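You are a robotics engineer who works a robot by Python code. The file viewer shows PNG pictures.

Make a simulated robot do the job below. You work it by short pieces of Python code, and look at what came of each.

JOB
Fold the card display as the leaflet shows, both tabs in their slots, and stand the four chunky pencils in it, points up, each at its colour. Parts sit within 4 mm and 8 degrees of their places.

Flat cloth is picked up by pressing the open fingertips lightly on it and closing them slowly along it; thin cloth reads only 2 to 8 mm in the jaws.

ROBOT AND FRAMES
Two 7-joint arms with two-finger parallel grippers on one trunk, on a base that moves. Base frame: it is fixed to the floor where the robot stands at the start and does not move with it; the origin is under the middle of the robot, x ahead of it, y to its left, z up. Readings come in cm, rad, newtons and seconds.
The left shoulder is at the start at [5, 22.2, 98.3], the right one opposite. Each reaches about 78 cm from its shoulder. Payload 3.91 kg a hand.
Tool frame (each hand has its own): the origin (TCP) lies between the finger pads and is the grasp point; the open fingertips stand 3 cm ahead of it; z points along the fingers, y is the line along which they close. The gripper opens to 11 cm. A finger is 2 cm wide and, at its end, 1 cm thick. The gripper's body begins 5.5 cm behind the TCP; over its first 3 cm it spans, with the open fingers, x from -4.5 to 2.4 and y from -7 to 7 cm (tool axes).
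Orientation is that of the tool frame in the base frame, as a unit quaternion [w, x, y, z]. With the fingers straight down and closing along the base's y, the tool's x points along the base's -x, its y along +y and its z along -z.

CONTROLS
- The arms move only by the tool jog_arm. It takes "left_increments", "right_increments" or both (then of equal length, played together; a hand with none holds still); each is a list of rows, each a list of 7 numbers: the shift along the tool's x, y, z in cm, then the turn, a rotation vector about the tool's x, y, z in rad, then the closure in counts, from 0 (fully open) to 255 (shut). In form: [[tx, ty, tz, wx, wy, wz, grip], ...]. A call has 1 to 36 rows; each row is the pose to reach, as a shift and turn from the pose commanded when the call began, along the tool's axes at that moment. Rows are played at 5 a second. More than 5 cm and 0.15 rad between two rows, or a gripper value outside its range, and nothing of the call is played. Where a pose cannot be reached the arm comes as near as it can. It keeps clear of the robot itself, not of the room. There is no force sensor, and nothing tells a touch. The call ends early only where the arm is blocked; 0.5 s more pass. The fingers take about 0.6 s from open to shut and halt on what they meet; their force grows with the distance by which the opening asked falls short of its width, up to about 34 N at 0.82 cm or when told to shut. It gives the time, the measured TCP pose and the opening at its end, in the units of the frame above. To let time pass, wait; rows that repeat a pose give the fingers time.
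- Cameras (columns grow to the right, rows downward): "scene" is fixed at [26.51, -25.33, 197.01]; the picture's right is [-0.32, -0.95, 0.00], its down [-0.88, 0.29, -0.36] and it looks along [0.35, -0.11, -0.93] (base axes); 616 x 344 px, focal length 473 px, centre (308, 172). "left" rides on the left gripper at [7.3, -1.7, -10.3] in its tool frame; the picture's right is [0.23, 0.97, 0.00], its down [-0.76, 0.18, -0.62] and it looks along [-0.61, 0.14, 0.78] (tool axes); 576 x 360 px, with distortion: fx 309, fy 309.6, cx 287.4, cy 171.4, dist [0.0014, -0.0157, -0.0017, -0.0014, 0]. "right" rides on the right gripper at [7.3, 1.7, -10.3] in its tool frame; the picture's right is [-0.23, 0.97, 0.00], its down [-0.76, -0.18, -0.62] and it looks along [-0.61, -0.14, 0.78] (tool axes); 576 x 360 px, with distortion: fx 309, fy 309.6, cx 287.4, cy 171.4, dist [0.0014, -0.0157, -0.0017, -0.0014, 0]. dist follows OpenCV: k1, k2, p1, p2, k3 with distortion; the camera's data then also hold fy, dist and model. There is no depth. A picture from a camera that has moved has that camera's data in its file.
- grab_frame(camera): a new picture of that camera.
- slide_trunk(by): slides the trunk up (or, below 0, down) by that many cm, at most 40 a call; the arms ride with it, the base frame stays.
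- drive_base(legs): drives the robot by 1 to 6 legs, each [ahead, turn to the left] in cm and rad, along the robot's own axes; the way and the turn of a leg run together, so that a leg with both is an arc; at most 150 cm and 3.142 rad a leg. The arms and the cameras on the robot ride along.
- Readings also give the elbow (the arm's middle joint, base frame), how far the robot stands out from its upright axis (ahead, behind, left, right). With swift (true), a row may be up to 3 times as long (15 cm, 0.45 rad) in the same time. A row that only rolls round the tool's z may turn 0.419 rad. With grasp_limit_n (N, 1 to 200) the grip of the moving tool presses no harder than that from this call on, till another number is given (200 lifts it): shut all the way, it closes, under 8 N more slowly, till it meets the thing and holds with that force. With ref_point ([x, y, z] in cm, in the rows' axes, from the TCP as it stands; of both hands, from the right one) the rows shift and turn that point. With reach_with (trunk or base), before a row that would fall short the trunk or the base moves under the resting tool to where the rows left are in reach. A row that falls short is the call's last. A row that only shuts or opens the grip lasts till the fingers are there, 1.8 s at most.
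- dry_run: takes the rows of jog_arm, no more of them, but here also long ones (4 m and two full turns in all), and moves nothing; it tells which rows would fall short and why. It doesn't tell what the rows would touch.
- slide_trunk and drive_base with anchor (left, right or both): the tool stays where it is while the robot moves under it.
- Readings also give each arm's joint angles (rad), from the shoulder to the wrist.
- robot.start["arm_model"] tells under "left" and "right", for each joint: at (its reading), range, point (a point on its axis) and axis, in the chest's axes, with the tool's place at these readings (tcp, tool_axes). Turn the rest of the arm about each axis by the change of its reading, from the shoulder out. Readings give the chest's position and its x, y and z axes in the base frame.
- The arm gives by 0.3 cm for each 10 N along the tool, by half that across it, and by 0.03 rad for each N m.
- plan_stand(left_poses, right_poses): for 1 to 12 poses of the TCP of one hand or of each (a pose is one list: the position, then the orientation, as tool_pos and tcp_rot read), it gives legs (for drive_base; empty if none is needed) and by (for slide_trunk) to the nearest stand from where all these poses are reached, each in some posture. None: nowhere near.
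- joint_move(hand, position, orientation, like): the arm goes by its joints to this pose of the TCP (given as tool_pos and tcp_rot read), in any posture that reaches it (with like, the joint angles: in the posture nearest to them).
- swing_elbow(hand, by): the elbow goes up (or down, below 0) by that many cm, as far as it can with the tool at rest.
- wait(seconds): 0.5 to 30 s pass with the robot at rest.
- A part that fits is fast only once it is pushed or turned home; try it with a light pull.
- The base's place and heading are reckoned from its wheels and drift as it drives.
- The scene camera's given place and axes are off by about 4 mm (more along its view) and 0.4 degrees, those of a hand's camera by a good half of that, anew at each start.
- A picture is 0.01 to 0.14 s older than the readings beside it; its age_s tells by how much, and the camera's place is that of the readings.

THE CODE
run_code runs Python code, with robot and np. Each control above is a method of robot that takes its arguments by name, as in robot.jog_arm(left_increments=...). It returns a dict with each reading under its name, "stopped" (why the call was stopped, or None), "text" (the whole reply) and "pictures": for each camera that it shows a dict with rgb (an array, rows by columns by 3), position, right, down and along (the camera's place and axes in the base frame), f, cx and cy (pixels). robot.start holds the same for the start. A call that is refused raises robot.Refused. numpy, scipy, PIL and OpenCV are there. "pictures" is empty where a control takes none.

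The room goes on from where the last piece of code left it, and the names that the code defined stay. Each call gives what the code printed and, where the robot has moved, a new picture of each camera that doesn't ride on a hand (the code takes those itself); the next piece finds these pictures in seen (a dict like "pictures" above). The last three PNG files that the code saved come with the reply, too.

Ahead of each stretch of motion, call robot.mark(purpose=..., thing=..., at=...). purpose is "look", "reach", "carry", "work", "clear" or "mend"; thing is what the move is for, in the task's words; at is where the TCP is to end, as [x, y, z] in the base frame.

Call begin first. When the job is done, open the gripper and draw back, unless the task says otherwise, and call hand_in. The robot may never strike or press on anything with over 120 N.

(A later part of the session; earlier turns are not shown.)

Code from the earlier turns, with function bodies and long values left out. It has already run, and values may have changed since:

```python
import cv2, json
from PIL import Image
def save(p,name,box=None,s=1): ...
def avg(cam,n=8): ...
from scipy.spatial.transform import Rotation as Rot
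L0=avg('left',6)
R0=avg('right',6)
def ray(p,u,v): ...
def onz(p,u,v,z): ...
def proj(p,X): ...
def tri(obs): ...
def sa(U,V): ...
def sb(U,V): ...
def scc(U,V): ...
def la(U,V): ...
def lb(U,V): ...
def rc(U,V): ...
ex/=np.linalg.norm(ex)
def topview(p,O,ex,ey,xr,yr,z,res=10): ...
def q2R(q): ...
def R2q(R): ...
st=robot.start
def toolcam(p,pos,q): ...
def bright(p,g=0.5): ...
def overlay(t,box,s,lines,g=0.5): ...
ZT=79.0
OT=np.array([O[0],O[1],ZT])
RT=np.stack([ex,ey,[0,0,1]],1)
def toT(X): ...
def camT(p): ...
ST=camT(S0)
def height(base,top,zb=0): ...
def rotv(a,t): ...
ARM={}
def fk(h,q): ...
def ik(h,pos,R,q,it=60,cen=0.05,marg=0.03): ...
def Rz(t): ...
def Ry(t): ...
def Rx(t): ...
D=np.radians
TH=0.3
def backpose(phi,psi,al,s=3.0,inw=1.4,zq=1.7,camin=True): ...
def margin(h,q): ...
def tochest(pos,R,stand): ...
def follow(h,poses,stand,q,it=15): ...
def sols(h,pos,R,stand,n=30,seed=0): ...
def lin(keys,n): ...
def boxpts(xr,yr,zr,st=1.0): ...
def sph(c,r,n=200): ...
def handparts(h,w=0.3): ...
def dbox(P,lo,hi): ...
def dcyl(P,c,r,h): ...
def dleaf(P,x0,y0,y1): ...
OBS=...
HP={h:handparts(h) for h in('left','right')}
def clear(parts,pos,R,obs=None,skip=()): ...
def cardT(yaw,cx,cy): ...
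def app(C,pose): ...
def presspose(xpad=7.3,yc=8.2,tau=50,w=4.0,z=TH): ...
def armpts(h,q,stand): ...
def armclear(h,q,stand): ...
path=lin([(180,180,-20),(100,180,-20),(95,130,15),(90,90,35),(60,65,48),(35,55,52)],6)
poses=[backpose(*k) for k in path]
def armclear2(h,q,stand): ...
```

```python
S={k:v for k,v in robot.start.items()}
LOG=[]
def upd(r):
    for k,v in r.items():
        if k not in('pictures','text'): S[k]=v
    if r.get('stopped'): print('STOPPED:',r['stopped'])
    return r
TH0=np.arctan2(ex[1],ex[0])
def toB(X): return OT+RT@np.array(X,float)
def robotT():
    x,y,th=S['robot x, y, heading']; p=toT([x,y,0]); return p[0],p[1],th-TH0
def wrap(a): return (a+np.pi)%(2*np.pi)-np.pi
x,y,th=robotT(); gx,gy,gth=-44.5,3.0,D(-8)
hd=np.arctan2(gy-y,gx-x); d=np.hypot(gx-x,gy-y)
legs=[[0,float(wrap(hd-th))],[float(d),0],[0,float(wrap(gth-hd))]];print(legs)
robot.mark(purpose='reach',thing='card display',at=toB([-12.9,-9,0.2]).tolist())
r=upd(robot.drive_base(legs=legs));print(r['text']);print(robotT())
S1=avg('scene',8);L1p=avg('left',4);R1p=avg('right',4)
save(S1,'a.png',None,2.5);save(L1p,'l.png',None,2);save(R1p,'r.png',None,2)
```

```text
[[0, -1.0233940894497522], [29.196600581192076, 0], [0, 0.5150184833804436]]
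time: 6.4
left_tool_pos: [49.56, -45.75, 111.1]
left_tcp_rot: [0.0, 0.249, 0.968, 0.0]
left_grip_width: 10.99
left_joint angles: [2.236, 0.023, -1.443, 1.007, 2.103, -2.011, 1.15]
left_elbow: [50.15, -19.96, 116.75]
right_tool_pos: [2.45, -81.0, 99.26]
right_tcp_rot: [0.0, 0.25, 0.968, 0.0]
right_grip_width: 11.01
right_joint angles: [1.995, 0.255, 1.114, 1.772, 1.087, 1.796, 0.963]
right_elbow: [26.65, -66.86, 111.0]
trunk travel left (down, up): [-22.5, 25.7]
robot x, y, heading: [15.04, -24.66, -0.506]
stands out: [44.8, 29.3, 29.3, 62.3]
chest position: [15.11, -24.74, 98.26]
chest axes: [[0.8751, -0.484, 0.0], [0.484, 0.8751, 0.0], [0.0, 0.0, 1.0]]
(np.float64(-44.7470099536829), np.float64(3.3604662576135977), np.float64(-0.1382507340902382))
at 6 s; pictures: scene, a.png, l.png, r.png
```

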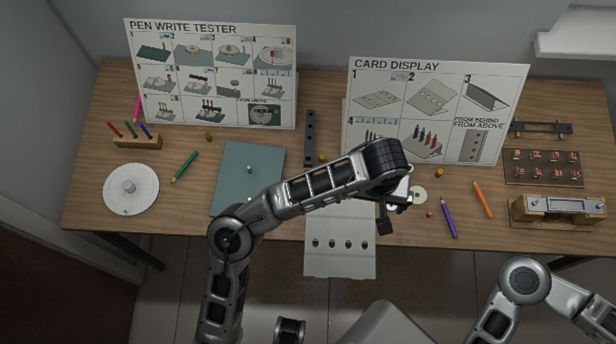

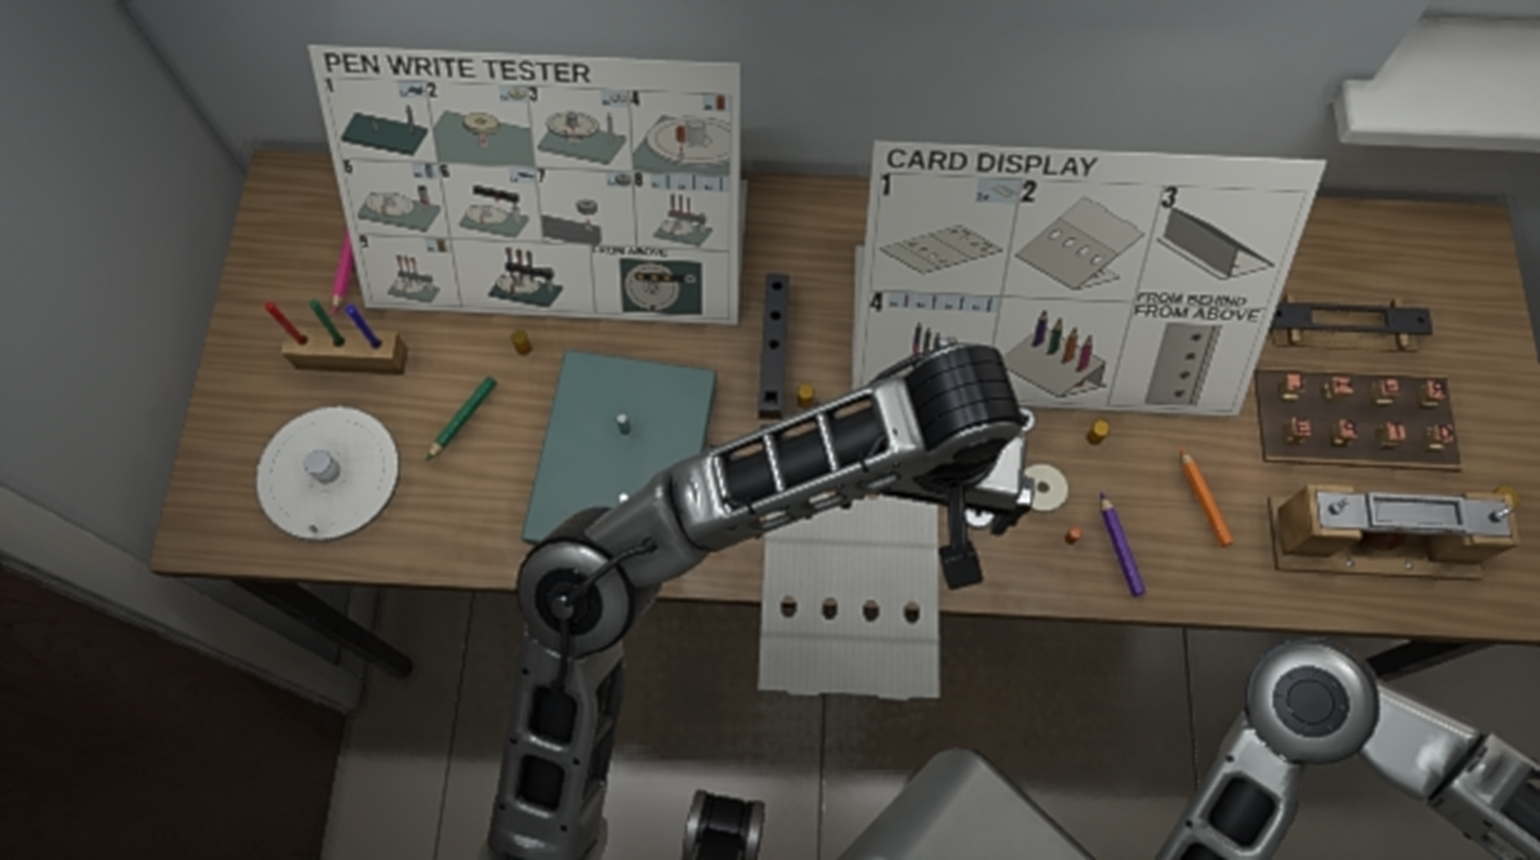

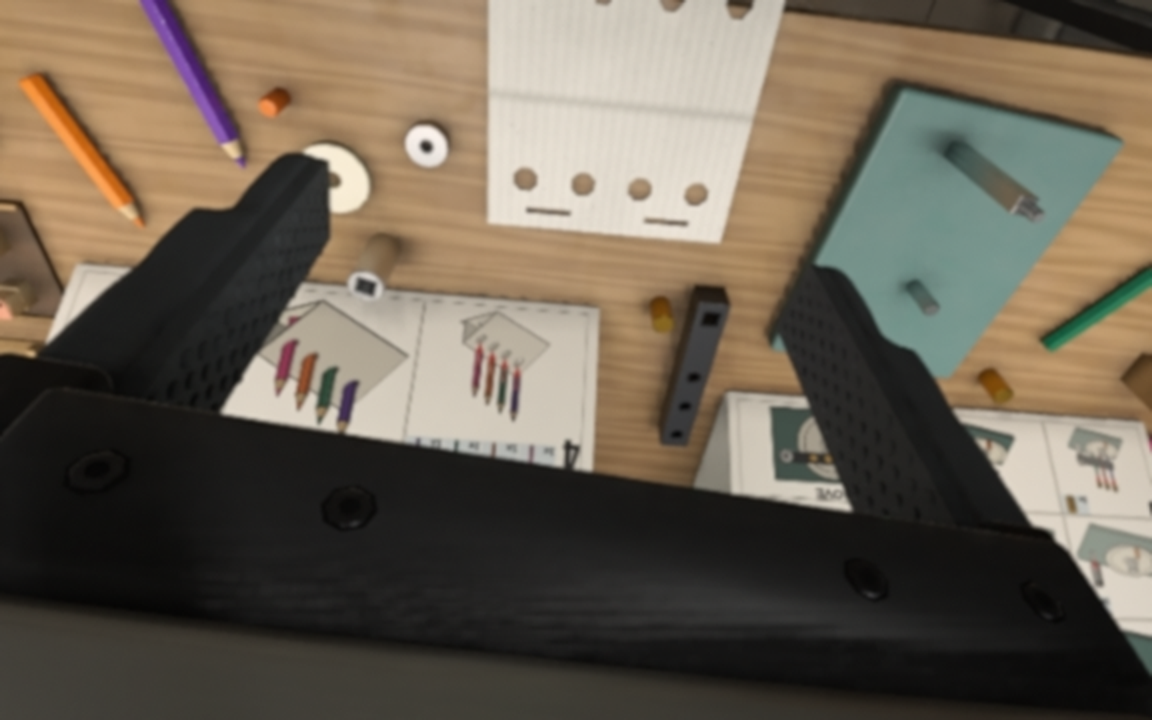

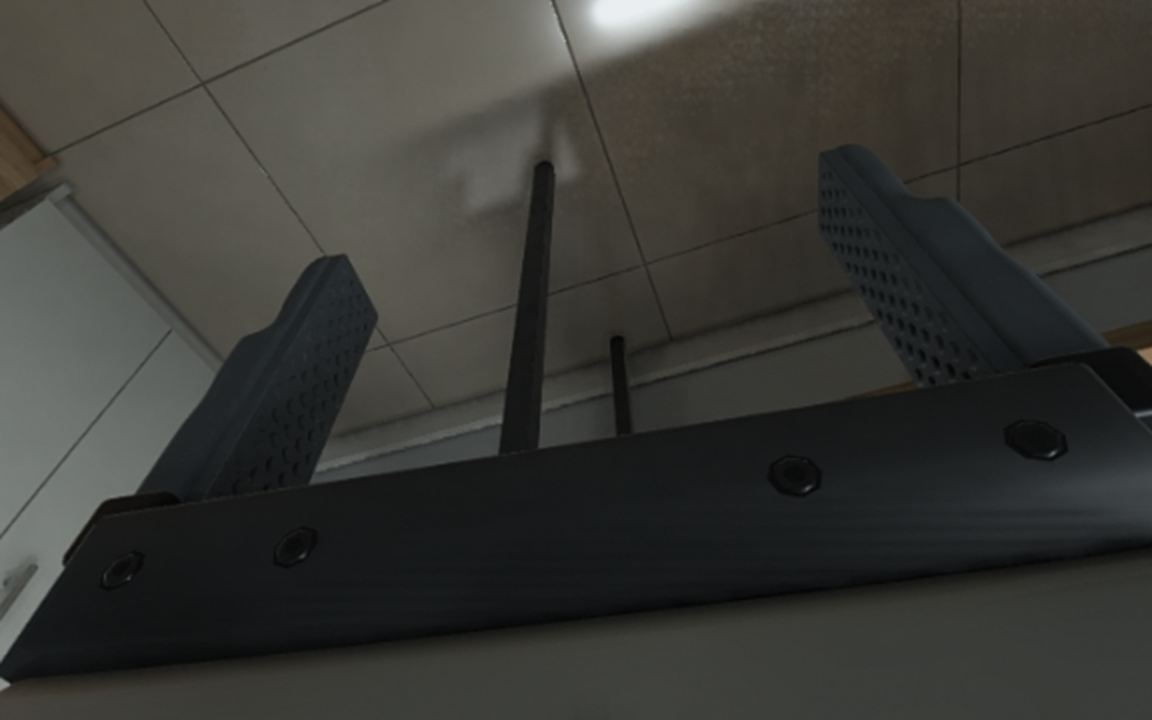

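```python
CM=dict(HW=8.93,LB=9.5,L1=9.87,L2=5.43,tab=0.36,xs=8.1,sw=0.36,xh=5.78,xf=6.9,th=0.3)
YH=[6.21,2.07,-2.07,-6.21]
def octa(a,b): t=np.arange(9)*np.pi/4+np.pi/8; return np.stack([a*np.cos(t),b*np.sin(t)],1)/np.cos(np.pi/8)
def cardlines(phi=180,psi=180,C=None,side=1):
    c=CM;hw=c['HW'];out=[]
    def panel(o,ang,nsign):
        u=np.array([np.cos(D(ang)),0,np.sin(D(ang))]);n=np.array([-u[2],0,u[0]])*nsign
        return lambda P,sd=side:o+np.array(P,float)[:,:1]*u+np.array(P,float)[:,1:]*np.array([0,1.,0])+n*c['th']/2*sd
    o=np.array([0,0,c['th']/2]);b=panel(o,0,1);f=panel(o,phi,-1)
    k=panel(o+c['L1']*np.array([np.cos(D(phi)),0,np.sin(D(phi))]),phi-(180-psi),-1)
    out.append(b([[0,hw],[c['LB'],hw],[c['LB'],-hw],[0,-hw],[0,hw]],1))
    for y in YH: out.append(b(octa(.8,.8)+[c['xh'],y],1)); out.append(f(octa(1.05,.8)+[c['xf'],y]))
    for s in(1,-1): out.append(b([[c['xs']+i*c['sw']/2,s*y] for i,y in((-1,2.75),(1,2.75),(1,6.12),(-1,6.12),(-1,2.75))],1))
    out.append(f([[0,hw],[c['L1'],hw],[c['L1'],-hw],[0,-hw]]))
    l,t=c['L2'],c['L2']+c['tab']
    out.append(k([[0,hw],[l,hw],[l,5.95],[t,5.95],[t,2.95],[l,2.95],[l,-2.95],[t,-2.95],[t,-5.95],[l,-5.95],[l,-hw],[0,-hw]]))
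    if C is not None: out=[x@C[1].T+C[0] for x in out]
    return out
def dens(ln,st=0.5):
    ln=np.array(ln,float);return np.concatenate([np.linspace(a,b,max(2,int(np.linalg.norm(b-a)/st)+1)) for a,b in zip(ln[:-1],ln[1:])]) if len(ln)>1 else ln
def overlay(t,box,s,lines,g=1.0,rot=False):
    box=box or (0,0,t['rgb'].shape[1],t['rgb'].shape[0])
    im=Image.fromarray(bright(t,g)).crop(box); im=np.array(im.resize((int(im.width*s),int(im.height*s)),Image.BICUBIC))
    off=0.5 if 'dist' in t else 0
    for ln,c in lines:
        X=dens(ln); X=X[(X-t['position'])@t['along']>0.55*np.linalg.norm(X-t['position'],axis=1)]
        if not len(X):continue
        uv=(proj(t,X)+off-np.array(box[:2]))*s-0.5
        if len(uv)==1: cv2.circle(im,tuple(uv[0].round().astype(int).tolist()),3,c,1)
        else: cv2.polylines(im,[(uv*16).round().astype(np.int32)],False,c,1,cv2.LINE_AA,4)
    return im[::-1,::-1].copy() if rot else im
LT1=camT(L1p)
save(overlay(LT1,(220,0,410,135),7,[(l,(255,0,0)) for l in cardlines()]),'a.png')
save(bright(S1,0.6),'b.png',(345,125,425,245),9)
print(toolcam(L1p,S['left_tool_pos'],S['left_tcp_rot'])['position'],toolcam(R1p,S['right_tool_pos'],S['right_tcp_rot'])['position'])
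```

```text
[  7.39  -1.66 -10.38] [  7.37   1.76 -10.18]
at 6 s; pictures: a.png, b.png
```

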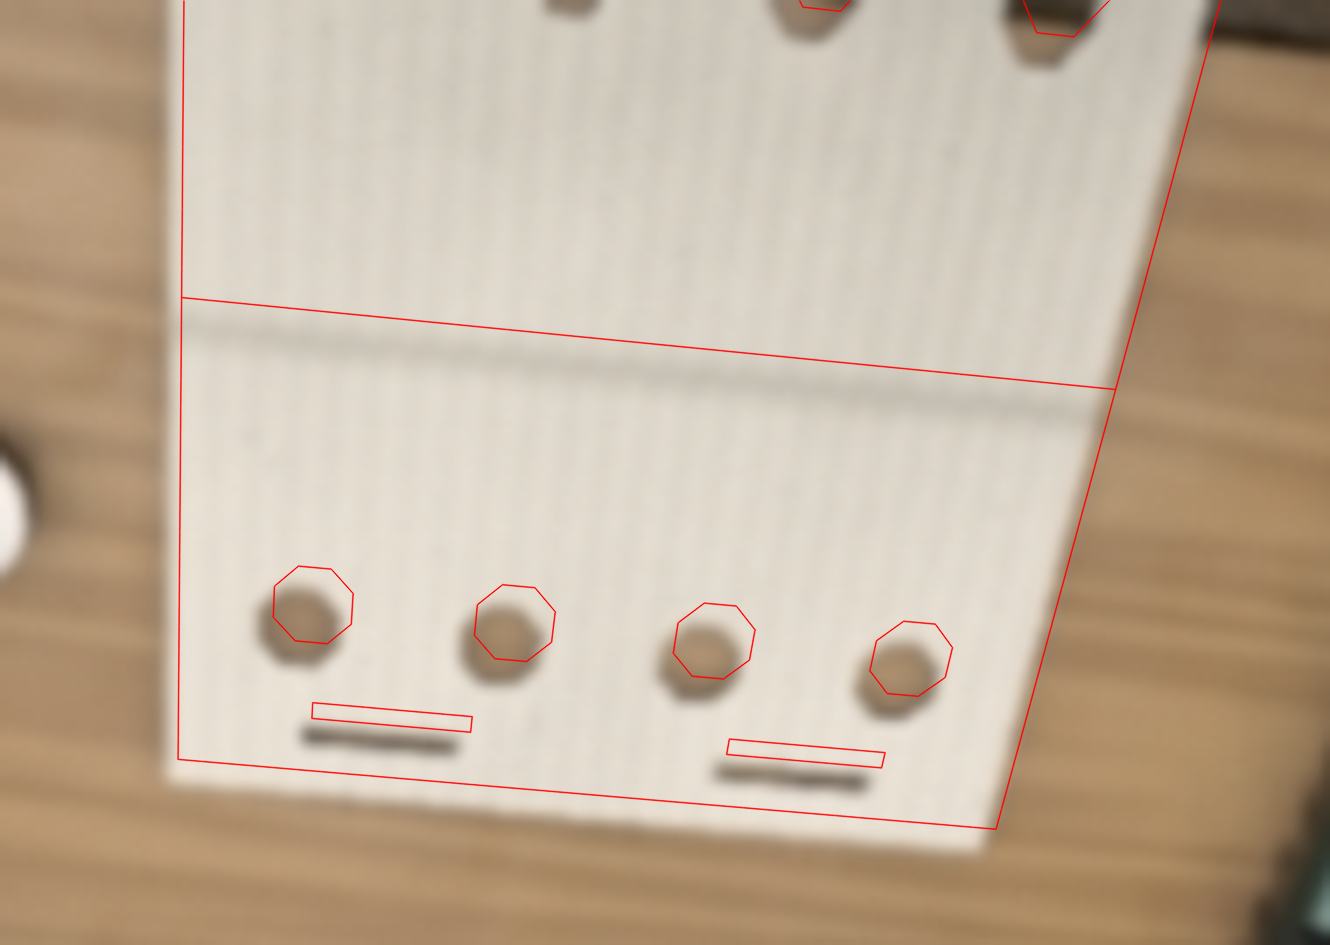

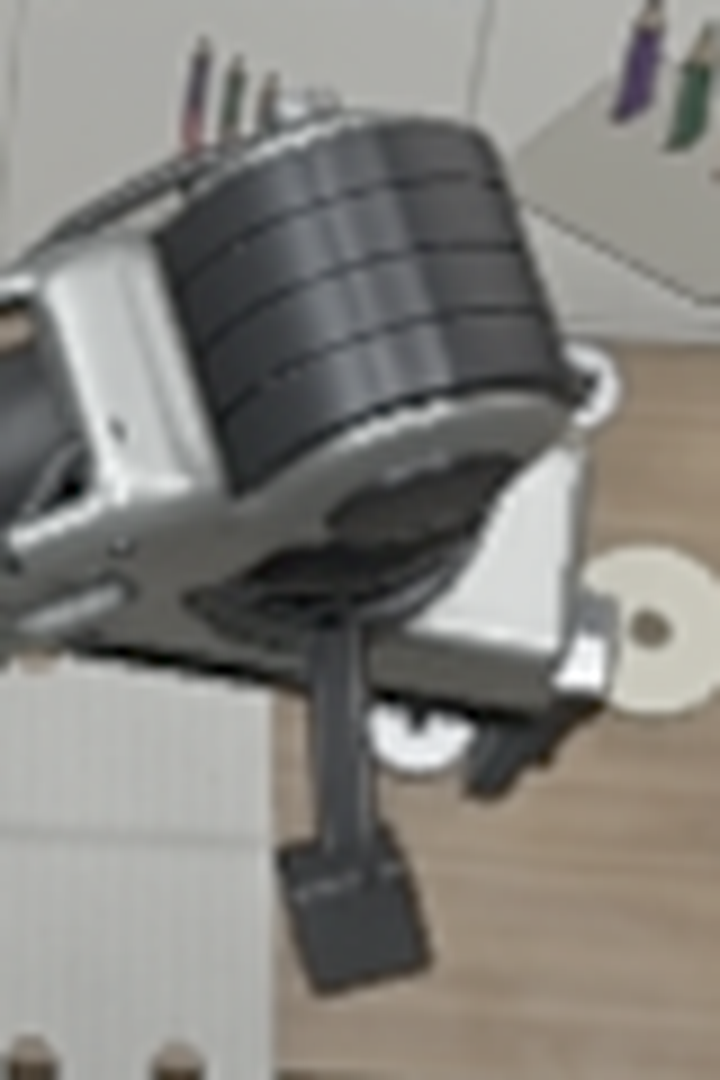

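```python
print(L0['position'],L1p['position'],R0['position'],R1p['position'])
def hand_pose(h): return np.array(S[h+'_tool_pos'],float),q2R(S[h+'_tcp_rot'])
def hand_T(h): p,R=hand_pose(h); return toT(p),RT.T@R
ST1=camT(S1)
p,R=hand_T('left')
def boxlines(xr,yr,zr):
    L=[]
    for z in zr: L.append([[xr[0],yr[0],z],[xr[1],yr[0],z],[xr[1],yr[1],z],[xr[0],yr[1],z],[xr[0],yr[0],z]])
    for x in xr:
        for y in yr: L.append([[x,y,zr[0]],[x,y,zr[1]]])
    return [np.array(l,float) for l in L]
ls=[(l@R.T+p,(255,0,0)) for l in boxlines((-4.5,2.4),(-5.7,5.7),(-10.5,-5.5))]+[(l@R.T+p,(0,255,0)) for l in boxlines((-1,1),(-6.5,-5.5),(0,3))]+[(l@R.T+p,(0,255,255)) for l in boxlines((6.3,8.8),(-3,-.5),(-12.5,-10))]
save(overlay(ST1,(345,125,425,245),9,ls,0.6),'a.png')
p0=toT(st['left_tool_pos']);R_0=RT.T@q2R(st['left_tcp_rot'])
ls=[(l@R_0.T+p0,(255,0,0)) for l in boxlines((-4.5,2.4),(-5.7,5.7),(-10.5,-5.5))]+[(l@R_0.T+p0,(0,255,0)) for l in boxlines((-1,1),(-6.5,-5.5),(0,3))]
save(overlay(ST,(80,275,210,344),9,ls,0.6),'b.png')
```

```text
[ 32.96  -3.45 121.48] [ 42.29 -43.64 121.48] [  8.69 -53.63 109.49] [ -3.14 -75.89 109.44]
at 6 s; pictures: a.png, b.png
```

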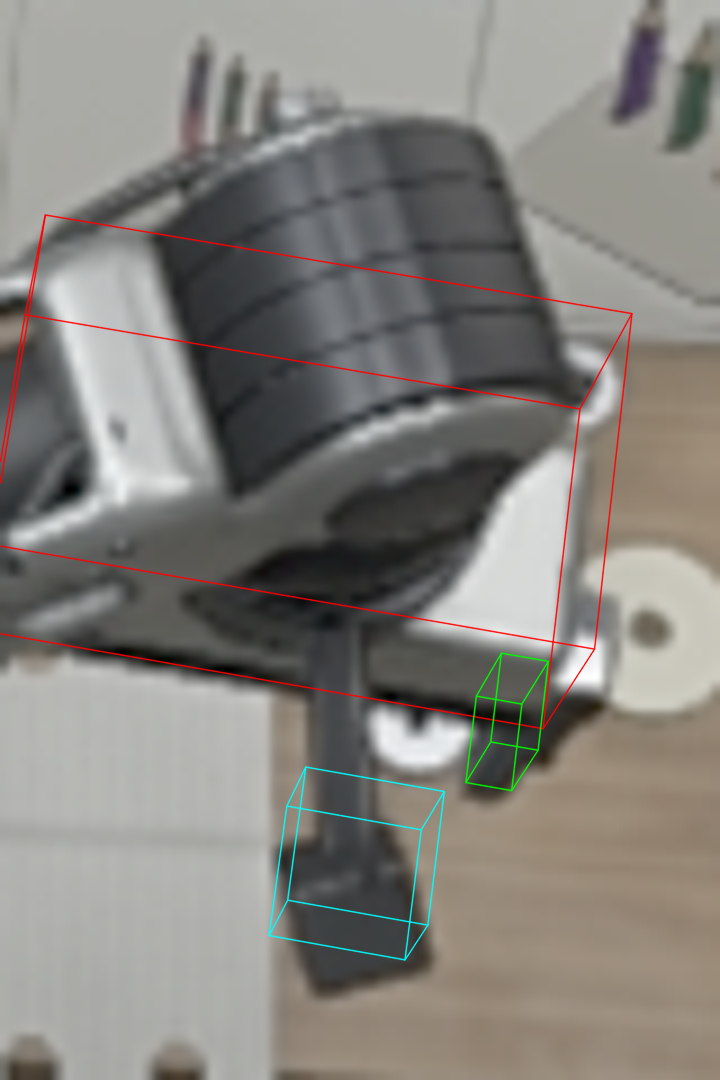

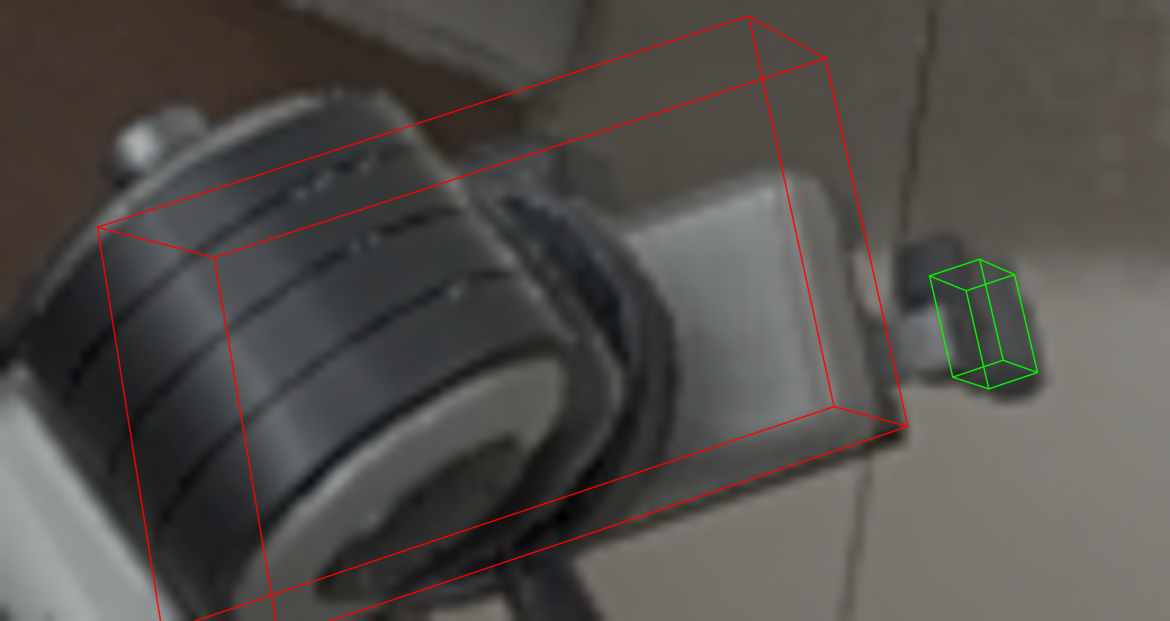

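```python
from scipy.optimize import least_squares
from scipy.ndimage import map_coordinates, gaussian_filter
from scipy.spatial.transform import RotationSpline
from scipy.interpolate import CubicSpline, PchipInterpolator
def handparts(h,w=0.3):
    sg=1 if h=='right' else -1;f=[]
    for s in(1,-1):
        f.append(boxpts((-1,1),tuple(sorted((s*w/2,s*(w/2+1)))),(0,3),0.4)); f.append(boxpts((-1,1),tuple(sorted((s*w/2,s*(w/2+1.8)))),(-7,0),0.5))
    return {'fing':np.concatenate(f),'body':np.r_[boxpts((-2.5,2.5),(-5.8,5.8),(-11,-5.5),0.7),boxpts((-4.5,-2.5),(-2.5,2.5),(-11,-5.5)),boxpts((-1,1),(5.8,7.5),(-11,-8))],
      'cam':np.r_[sph((8.1,sg*1.9,-11.3),2.1,120),boxpts((2.5,7),(sg*1.2-1,sg*1.2+1),(-13,-11.3))],
      'wrist':np.r_[sph((0,0,-19),5.8,300),sph((0,0,-14),4.2,150)]}
HP={h:handparts(h) for h in('left','right')}
CS={'left':[],'right':[]}
def addsample(h,p,state):
    t=toolcam(p,state[h+'_tool_pos'],state[h+'_tcp_rot']); CS[h].append(np.r_[t['position'],t['right'],t['down'],t['along']])
addsample('left',L0,st);addsample('right',R0,st);addsample('left',L1p,S);addsample('right',R1p,S)
def camR(p):
    u,_,vt=np.linalg.svd(np.stack([p['right'],p['down'],p['along']],1));return u@vt
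def mount(h):
    m=np.mean(CS[h],0); nom=np.array([7.3,1.7 if h=='right' else -1.7,-10.3]); n=len(CS[h])
    u,_,vt=np.linalg.svd(m[3:].reshape(3,3).T); return (m[:3]*n+nom*6)/(n+6),u@vt
def toolB(h,p):
    t,Rm=mount(h);R=camR(p)@Rm.T;return p['position']-R@t,R
def toolT(h,p): P,R=toolB(h,p); return toT(P),RT.T@R
VIEWS=[]
def look(h,n=4,keep=None):
    p=avg(h,n);p['hand']=h;p['w']=S[h+'_grip_width']
    if not CS[h] or getattr(look,h,None)!=S['time']: addsample(h,p,S);setattr(look,h,S['time'])
    if keep: p['tag']=keep;VIEWS.append(p)
    return p
look.left=look.right=S['time']
L1p['hand']='left';L1p['w']=11;R1p['hand']='right';R1p['w']=11
HE={'left':np.zeros(6),'right':np.zeros(6)}   # hand-eye corrections (tool axes)
def cam(p,he=None):
    t=camT(p)
    if 'hand' not in p: return t
    he=HE[p['hand']] if he is None else he
    Rt=camR(t)@mount(p['hand'])[1].T
    Rc=Rot.from_rotvec(Rt@he[3:]).as_matrix()@camR(t)
    t['position']=t['position']+Rt@he[:3];t['right'],t['down'],t['along']=Rc.T
    return t
def gray(p): return gaussian_filter((p['rgb'].astype(float)/255).mean(2),0.6)
def flat_edges():
    # (point, tangent) samples on the top face, card on the left of the tangent
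    c=CM;hw=c['HW'];xe=-c['L1']-c['L2'];E=[]
    def seg(a,b,m=0.5,st=0.5):
        a=np.array(a,float);b=np.array(b,float);L=np.linalg.norm(b-a);t=(b-a)/L
        for s in np.arange(m,L-m+1e-6,st):E.append(np.r_[a+t*s,c['th'],t,0])
    seg((xe,-hw),(c['LB'],-hw));seg((c['LB'],-hw),(c['LB'],hw));seg((c['LB'],hw),(xe,hw))
    for a,b in((hw,5.95),(2.95,-2.95),(-5.95,-hw)):seg((xe,a),(xe,b))
    for a,b in((5.95,2.95),(-2.95,-5.95)):seg((xe-c['tab'],a),(xe-c['tab'],b))
    for y in YH:
        for cx,a in((c['xh'],.82),(-c['xf'],1.05)):
            o=(octa(a,.82)+[cx,y])[::-1]
            for i in range(8):
                t=o[i+1]-o[i];t/=np.linalg.norm(t);E.append(np.r_[(o[i]+o[i+1])/2,c['th'],t,0])
    return np.array(E)
def handmask(p):
    m=np.zeros(p['rgb'].shape[:2],np.uint8)
    if 'hand' not in p:return m
    h=p['hand'];t=dict(p);tm,Rm=mount(h);t['position']=tm;t['right'],t['down'],t['along']=Rm.T;w=p['w']
    for s in(1,-1):
        for b in(boxpts((-1.1,1.1),sorted((s*w/2,s*(w/2+1.25))),(0,3.1)),boxpts((-1.1,1.1),sorted((s*w/2,s*(w/2+2))),(-5.5,0.1))):
            cv2.fillConvexPoly(m,cv2.convexHull(proj(t,b).round().astype(np.int32)),1)
    a=proj(t,[[2.5,-5.8,-5.4],[2.5,5.8,-5.4]]);k=(a[1,1]-a[0,1])/(a[1,0]-a[0,0]);U,V=np.meshgrid(np.arange(576),np.arange(360))
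    m[V>a[0,1]+k*(U-a[0,0])-8]=1
    return cv2.dilate(m,np.ones((7,7),np.uint8))
def match(t,P,Tn,rng=6,thr=0.012,mask=None,pol=1):
    ok=(P-t['position'])@t['along']>0.6*np.linalg.norm(P-t['position'],axis=1)
    off=0 if 'dist' in t else -0.5
    uv=proj(t,P);d=proj(t,P+0.05*Tn)-uv;d/=np.linalg.norm(d,axis=1)[:,None]+1e-9
    n=np.stack([-d[:,1],d[:,0]],1)*pol;H,Wd=t['rgb'].shape[:2]
    ok&=(uv[:,0]>rng+2)&(uv[:,0]<Wd-rng-3)&(uv[:,1]>rng+2)&(uv[:,1]<H-rng-3)
    g=gray(t);s=np.arange(-rng,rng+.01,.25);Q=uv[:,None]+s[None,:,None]*n[:,None]+off
    v=map_coordinates(g,[Q[...,1],Q[...,0]],order=3,mode='nearest');gr=-np.gradient(v,.25,axis=1)
    if mask is not None: ok&=map_coordinates(mask,[Q[...,1],Q[...,0]],order=0,mode='nearest').max(1)==0
    i=gr.argmax(1);ok&=(i>1)&(i<len(s)-2)&(gr.max(1)>thr);i=np.clip(i,1,len(s)-2);r=np.arange(len(i))
    a,b,c=gr[r,i-1],gr[r,i],gr[r,i+1];ss=s[i]+.25*.5*(a-c)/(a-2*b+c-1e-12)
    return ok,uv+ss[:,None]*n,n
def Cof(x): return np.array(x[:3]),Rz(x[3])
E=flat_edges();x=np.array([0.5,-0.27,0,0]);t=cam(L1p);mk=handmask(L1p)
for it in range(3):
    C=Cof(x);ok,m,n=match(t,E[:,:3]@C[1].T+C[0],E[:,3:]@C[1].T,rng=4,mask=mk)
    f=lambda x:((proj(t,E[ok,:3]@Cof(x)[1].T+Cof(x)[0])-m[ok])*n[ok]).sum(1)
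    r=least_squares(f,x,loss='soft_l1',f_scale=0.3);x=r.x;print(x.round(3).tolist(),ok.sum(),np.std(r.fun))
XC=x
save(overlay(t,(220,0,410,135),7,[(l,(255,0,0)) for l in cardlines(C=Cof(x))]),'a.png')
t2=dict(t);C=Cof(x);t2['position']=C[1].T@(t['position']-C[0])
for k in('right','down','along'):t2[k]=C[1].T@t[k]
print('tube top',tri([(ST,*sa(866,194)),(t2,366/2-.5,287/2-.5)]),'post top',tri([(ST,*sb(801,800)),(t2,1031/2-.5,208/2-.5)]))
```

```text
[0.526, -0.226, 0.072, -0.0] 126 0.18321440930631458
[0.527, -0.226, 0.071, -0.0] 126 0.18413373888176182
[0.527, -0.226, 0.071, -0.0] 126 0.1841342660129079
tube top (array([ 12.3 , -16.77,   5.89]), [0.04471451522104134, 0.04471451522104836]) post top (array([ 0.01, 22.19, 11.16]), [0.09442421760020438, 0.0944242176002028])
at 6 s; pictures: a.png
```

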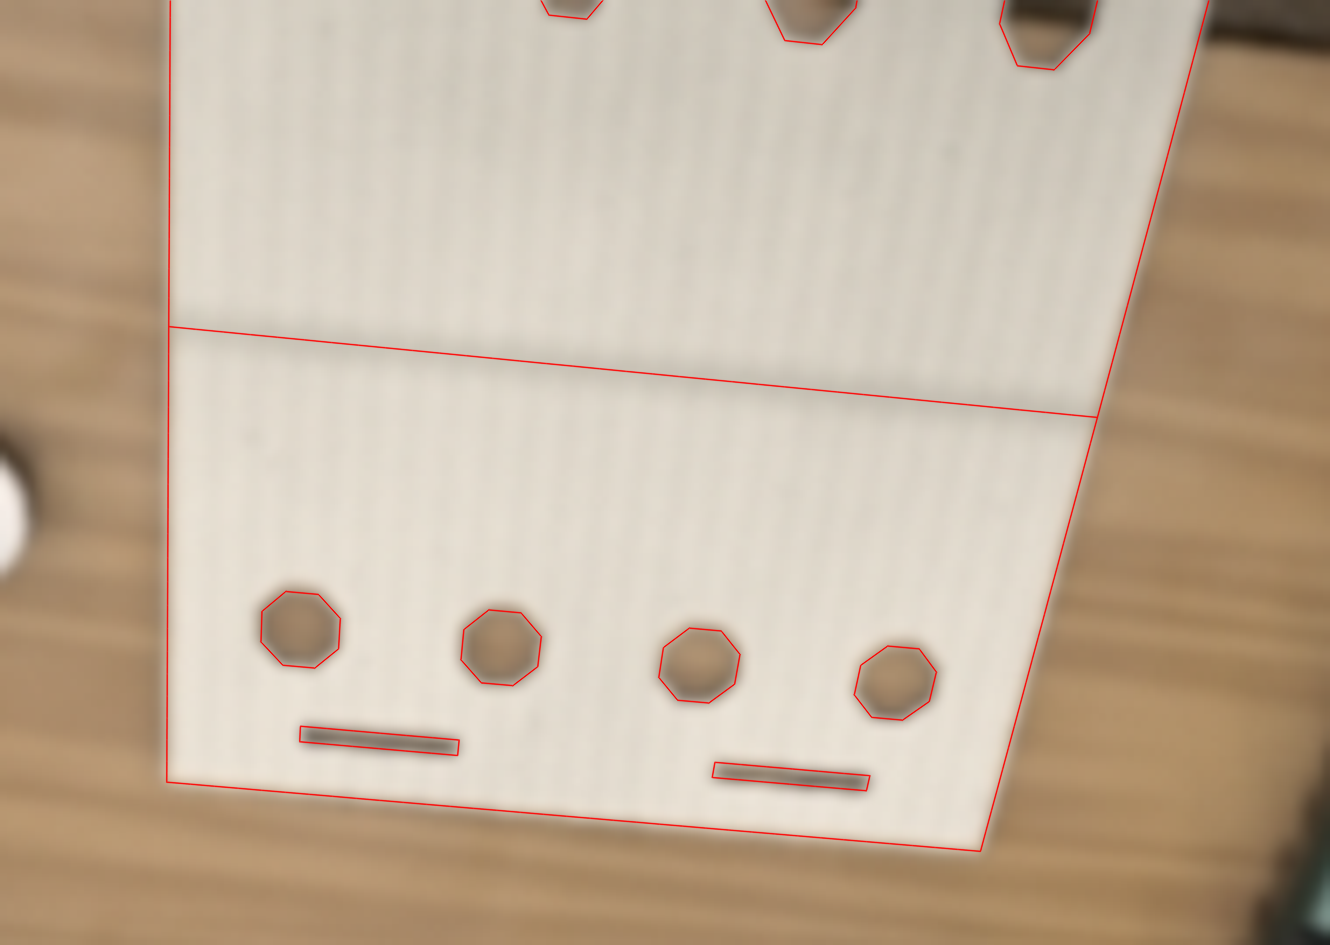

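```python
def shiftT(x):
    global OT,RT
    OT=OT+RT@np.array(x[:3]);RT=RT@Rz(x[3])
shiftT(XC)
OBS['tube']=lambda P:dcyl(P,(12.4,-16.8),1.35,5.9);OBS['post']=lambda P:dcyl(P,(0.3,22.3),0.9,11.2)
def stand_now():
    x,y,th=S['robot x, y, heading']; p=toT(S['chest position']); return (p[0],p[1],th-np.arctan2(RT[1,0],RT[0,0]),p[2]+ZT)
CMD={}   # commanded pose, base frame
CMD['left']=toolB('left',L1p);CMD['right']=toolB('right',R1p)
GR={'left':0,'right':0}
def cmdT(h): return toT(CMD[h][0]),RT.T@CMD[h][1]
def cnt(w): return float(np.clip(255*(1-w/11.0),0,255))
def spline(keys,v=3.2,w=0.11,n=None,ease=2.5):
    # keys: [(pos,R,grip)], smooth path with eased ends, sampled into rows
    P=np.array([k[0] for k in keys],float);Rs=Rot.from_matrix([k[1] for k in keys]);G=np.array([k[2] for k in keys],float)
    d=np.maximum(np.maximum(np.linalg.norm(np.diff(P,axis=0),axis=1)/v,(Rs[:-1].inv()*Rs[1:]).magnitude()/w),1e-3);s=np.r_[0,np.cumsum(d)]
    fp=PchipInterpolator(s,P);u=np.linspace(0,s[-1],400)
    rel=(Rs[:-1].inv()*Rs[1:]).as_rotvec()
    if len(keys)>2:
        q=Rs.as_quat()
        for i in range(1,len(q)):
            if q[i]@q[i-1]<0:q[i]*=-1
        fq=PchipInterpolator(s,q);fr=lambda t:Rot.from_quat(fq(t))
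    else: fr=lambda t:Rs[0]*Rot.from_rotvec(np.outer(np.atleast_1d(t)/s[-1],rel[0]))
    Ru=fr(u);m=np.r_[0,np.cumsum(np.maximum(np.linalg.norm(np.diff(fp(u),axis=0),axis=1)/v,(Ru[:-1].inv()*Ru[1:]).magnitude()/w)+1e-9)]
    N=n or int(np.ceil(m[-1]+min(ease,m[-1]*1.2)));N=max(N,1);tt=(np.arange(N)+.5)
    sp=np.minimum(1,np.minimum(tt,N-tt)/ease);c=np.cumsum(sp)/sp.sum()*m[-1];t=np.interp(c,m,u)
    return [(fp(a),R,float(np.interp(a,s,G))) for a,R in zip(t,fr(t).as_matrix())]
def rows(h,ps):
    p0,R0_=cmdT(h)
    return [[*map(float,R0_.T@(p-p0)),*map(float,Rot.from_matrix(R0_.T@R).as_rotvec()),float(round(g))] for p,R,g in ps]
def cur(h): return (*cmdT(h),GR[h])
def check(h,ps,skip=(),obs=None,q=None,verbose=False):
    sd=stand_now();o=follow(h,[(p,R) for p,R,g in ps],sd,np.array(S[h+'_joint angles']) if q is None else q)
    cl=[clear(handparts(h,11*(1-g/255)),p,R,skip=skip,obs=obs) for p,R,g in ps];ac=[armclear2(h,x[0],sd) for x in o]
    if verbose:
        for a,b,c,d in zip(ps,cl,ac,o):print(a[0],b,c,d[0])
    print(h,len(ps),'rows; hand',min(cl),'@',cl.index(min(cl)),'arm',min(ac),'ikerr %.2f'%max(x[1] for x in o),'marg %.2f'%min(margin(h,x[0]).min() for x in o),'q',o[-1][0])
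    return o[-1][0]
def dry(**kw):
    r=robot.dry_run(**{h+'_increments':rows(h,ps) for h,ps in kw.items()});print(r['text'])
def go(opts={},**kw):
    n=max(len(v) for v in kw.values())
    kw={h:list(ps)+[ps[-1]]*(n-len(ps)) for h,ps in kw.items()}
    for i in range(0,n,36):
        part={h:ps[i:i+36] for h,ps in kw.items()}
        r=upd(robot.jog_arm(**{h+'_increments':rows(h,ps) for h,ps in part.items()},**opts));LOG.append(r['text'])
        for h,ps in part.items(): CMD[h]=(toB(ps[-1][0]),RT@ps[-1][1]);GR[h]=ps[-1][2]
        extra=[l for l in r['text'].split('\n') if not any(l.startswith(k) for k in('time','left_','right_','trunk travel','robot x','stands out','chest'))]
        if extra:print(extra)
        if r['stopped']:break
    for h in kw:
        p,R=hand_T(h);pc,Rc=cmdT(h);print(h,'t',S['time'],'at',p,'err',p-pc,Rot.from_matrix(R@Rc.T).as_rotvec().round(3).tolist(),'w',S[h+'_grip_width'],'q',S[h+'_joint angles'],'elb',toT(S[h+'_elbow']),'chest',S['chest position'][2])
    return r
def mark(purpose,thing,p): robot.mark(purpose=purpose,thing=thing,at=[float(v) for v in toB(p)])
pp,Rp=presspose()
print(cur('left'),pp,stand_now())
psL=spline([cur('left'),(pp+[0,1.0,3.0],Rp,cnt(4))])
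check('left',psL);dry(left=psL)
```

```text
(array([-5.53, -3.63, 32.08]), array([[-0.99,  0.14,  0.  ],
       [ 0.14,  0.99, -0.  ],
       [-0.  , -0.  , -1.  ]]), 0) [9.3  9.86 2.99] (np.float64(-45.180392607287125), np.float64(3.5259531112824223), np.float64(-0.13800561320317173), np.float64(98.18865311647944))
left 20 rows; hand (1.4, 'fing', 'bar') @ 19 arm (np.float64(9.6), 'post', 24) ikerr 0.00 marg 0.03 q [ 1.39  0.85 -1.33  1.45  2.14 -1.11  2.15]
every row is in reach
at 6 s; pictures: scene
```

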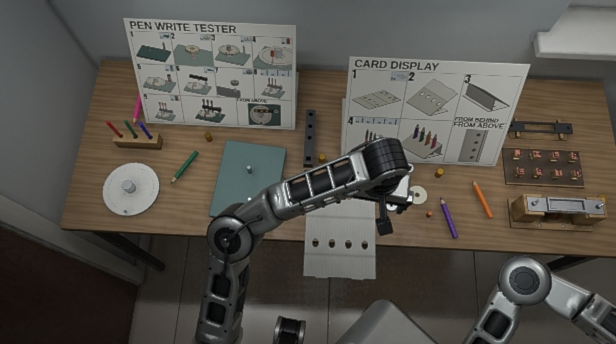

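```python
mark('reach','card display',psL[-1][0])
r=go(left=psL)
L2=look('left',5,'flat')
print(toolT('left',L2)[0],cmdT('left')[0],Rot.from_matrix(toolT('left',L2)[1]@cmdT('left')[1].T).as_rotvec().round(4).tolist())
print(armclear2('left',np.array(S['left_joint angles']),stand_now()))
save(overlay(cam(L2),None,2.5,[(l,(255,0,0)) for l in cardlines()],0.8),'a.png')
```

```text
["left joints allow a turn about the tool's z of: [5.236, -1.222]"]
left t 10.8 at [ 9.45 10.83  6.01] err [ 0.15 -0.03  0.01] [-0.001, 0.001, 0.0] w 4.05 q [1.679, 0.846, -1.77, 1.443, 2.435, -0.963, 2.0] elb [-13.52  42.57  21.01] chest 98.21
[ 9.47 10.91  6.04] [ 9.3  10.86  5.99] [-0.0001, 0.0023, 0.0002]
(np.float64(10.2), 'post', 25)
at 11 s; pictures: scene, a.png
```

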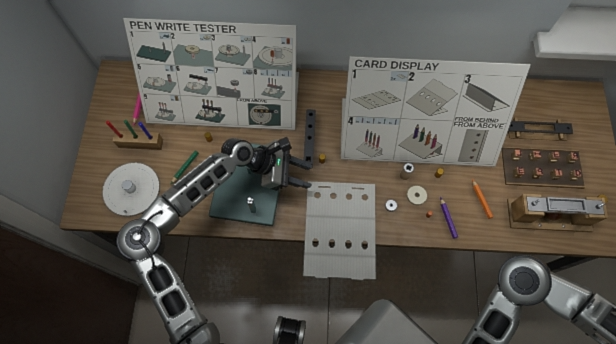

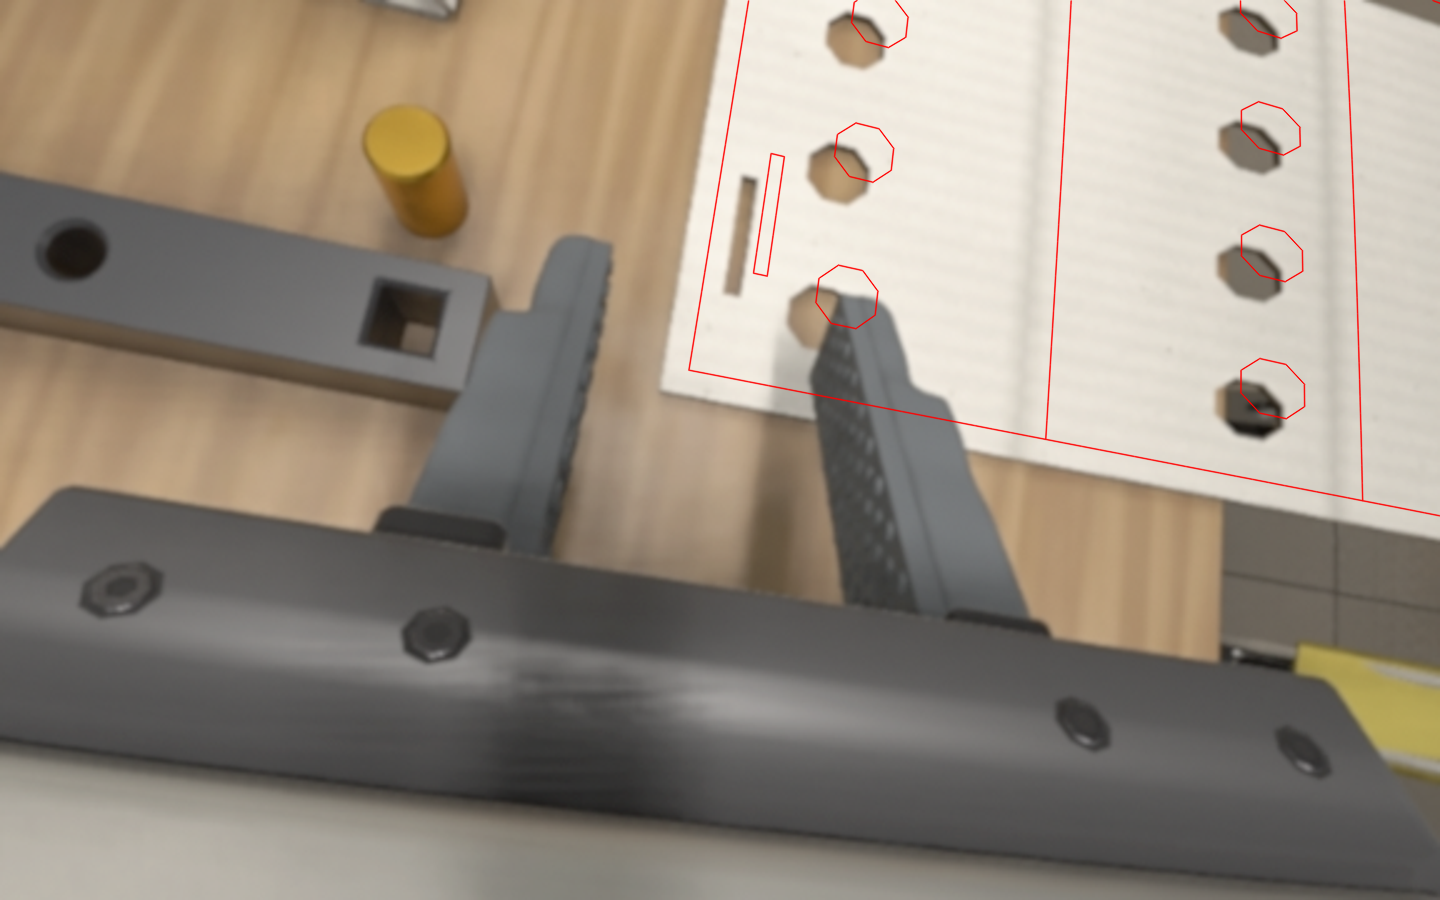

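```python
def fitflat(p,x,rngs=(12,6,4,3),six=False,he=None):
    E=flat_edges();t=cam(p,he);mk=handmask(p);x=np.array(x,float)
    Cf=(lambda x:(x[:3],Rot.from_rotvec([x[4],x[5],x[3]]).as_matrix())) if six else Cof
    for rng in rngs:
        C=Cf(x);ok,m,n=match(t,E[:,:3]@C[1].T+C[0],E[:,3:]@C[1].T,rng=rng,mask=mk)
        f=lambda x:((proj(t,E[ok,:3]@Cf(x)[1].T+Cf(x)[0])-m[ok])*n[ok]).sum(1)
        r=least_squares(f,x,loss='soft_l1',f_scale=0.3);x=r.x
    print('fit',x.round(4).tolist(),ok.sum(),np.std(r.fun).round(2));p['m']=(E[ok,:3],m[ok],n[ok]);return x
x2=fitflat(L2,[0.65,0.4,0,0]);x26=fitflat(L2,np.r_[x2,0,0],(3,3),True);x16=fitflat(L1p,np.zeros(6),(3,3),True)
save(overlay(cam(L2),(240,0,576,230),4.5,[(l,(255,0,0)) for l in cardlines(C=Cof(x2))],0.8),'a.png')
def tcam(p,he=None):
    h=p['hand'];he=HE[h] if he is None else he;t=dict(p);tm,Rm=mount(h);t['position']=tm+he[:3];t['right'],t['down'],t['along']=(Rot.from_rotvec(he[3:]).as_matrix()@Rm).T;return t
def fingerlines(w):
    ls=[]
    for sg in(1,-1):
        ls.append(([[1,sg*w/2,-5],[1,sg*w/2,3],[-1,sg*w/2,3],[-1,sg*w/2,-5]],(255,255,0)))
        ls.append(([[1,sg*(w/2+1),0],[1,sg*(w/2+1),3],[1,sg*w/2,3]],(0,255,255)))
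        ls.append(([[1,sg*w/2,0],[1,sg*(w/2+1.8),0]],(255,0,0)))
    return ls
save(overlay(tcam(L2),(140,80,430,260),5,fingerlines(4.0),0.8),'b.png')
save(overlay(tcam(L1p),(10,60,540,280),2.9,fingerlines(11.0),0.5),'c.png')
print(mount('left'),np.array(CS['left'])[:,:3])
```

```text
fit [0.5671, 0.6012, -0.2529, -0.0032] 101 0.4
fit [0.5531, 0.6044, -0.2861, -0.0059, 0.0071, 0.0083] 102 0.3
fit [-0.0177, -0.0023, -0.036, -0.0004, 0.0046, -0.0097] 130 0.15
(array([  7.32,  -1.71, -10.34]), array([[ 0.23, -0.76, -0.61],
       [ 0.97,  0.18,  0.14],
       [ 0.  , -0.62,  0.78]])) [[  7.37  -1.81 -10.45]
 [  7.39  -1.66 -10.38]
 [  7.29  -1.75 -10.42]]
at 11 s; pictures: a.png, b.png, c.png
```

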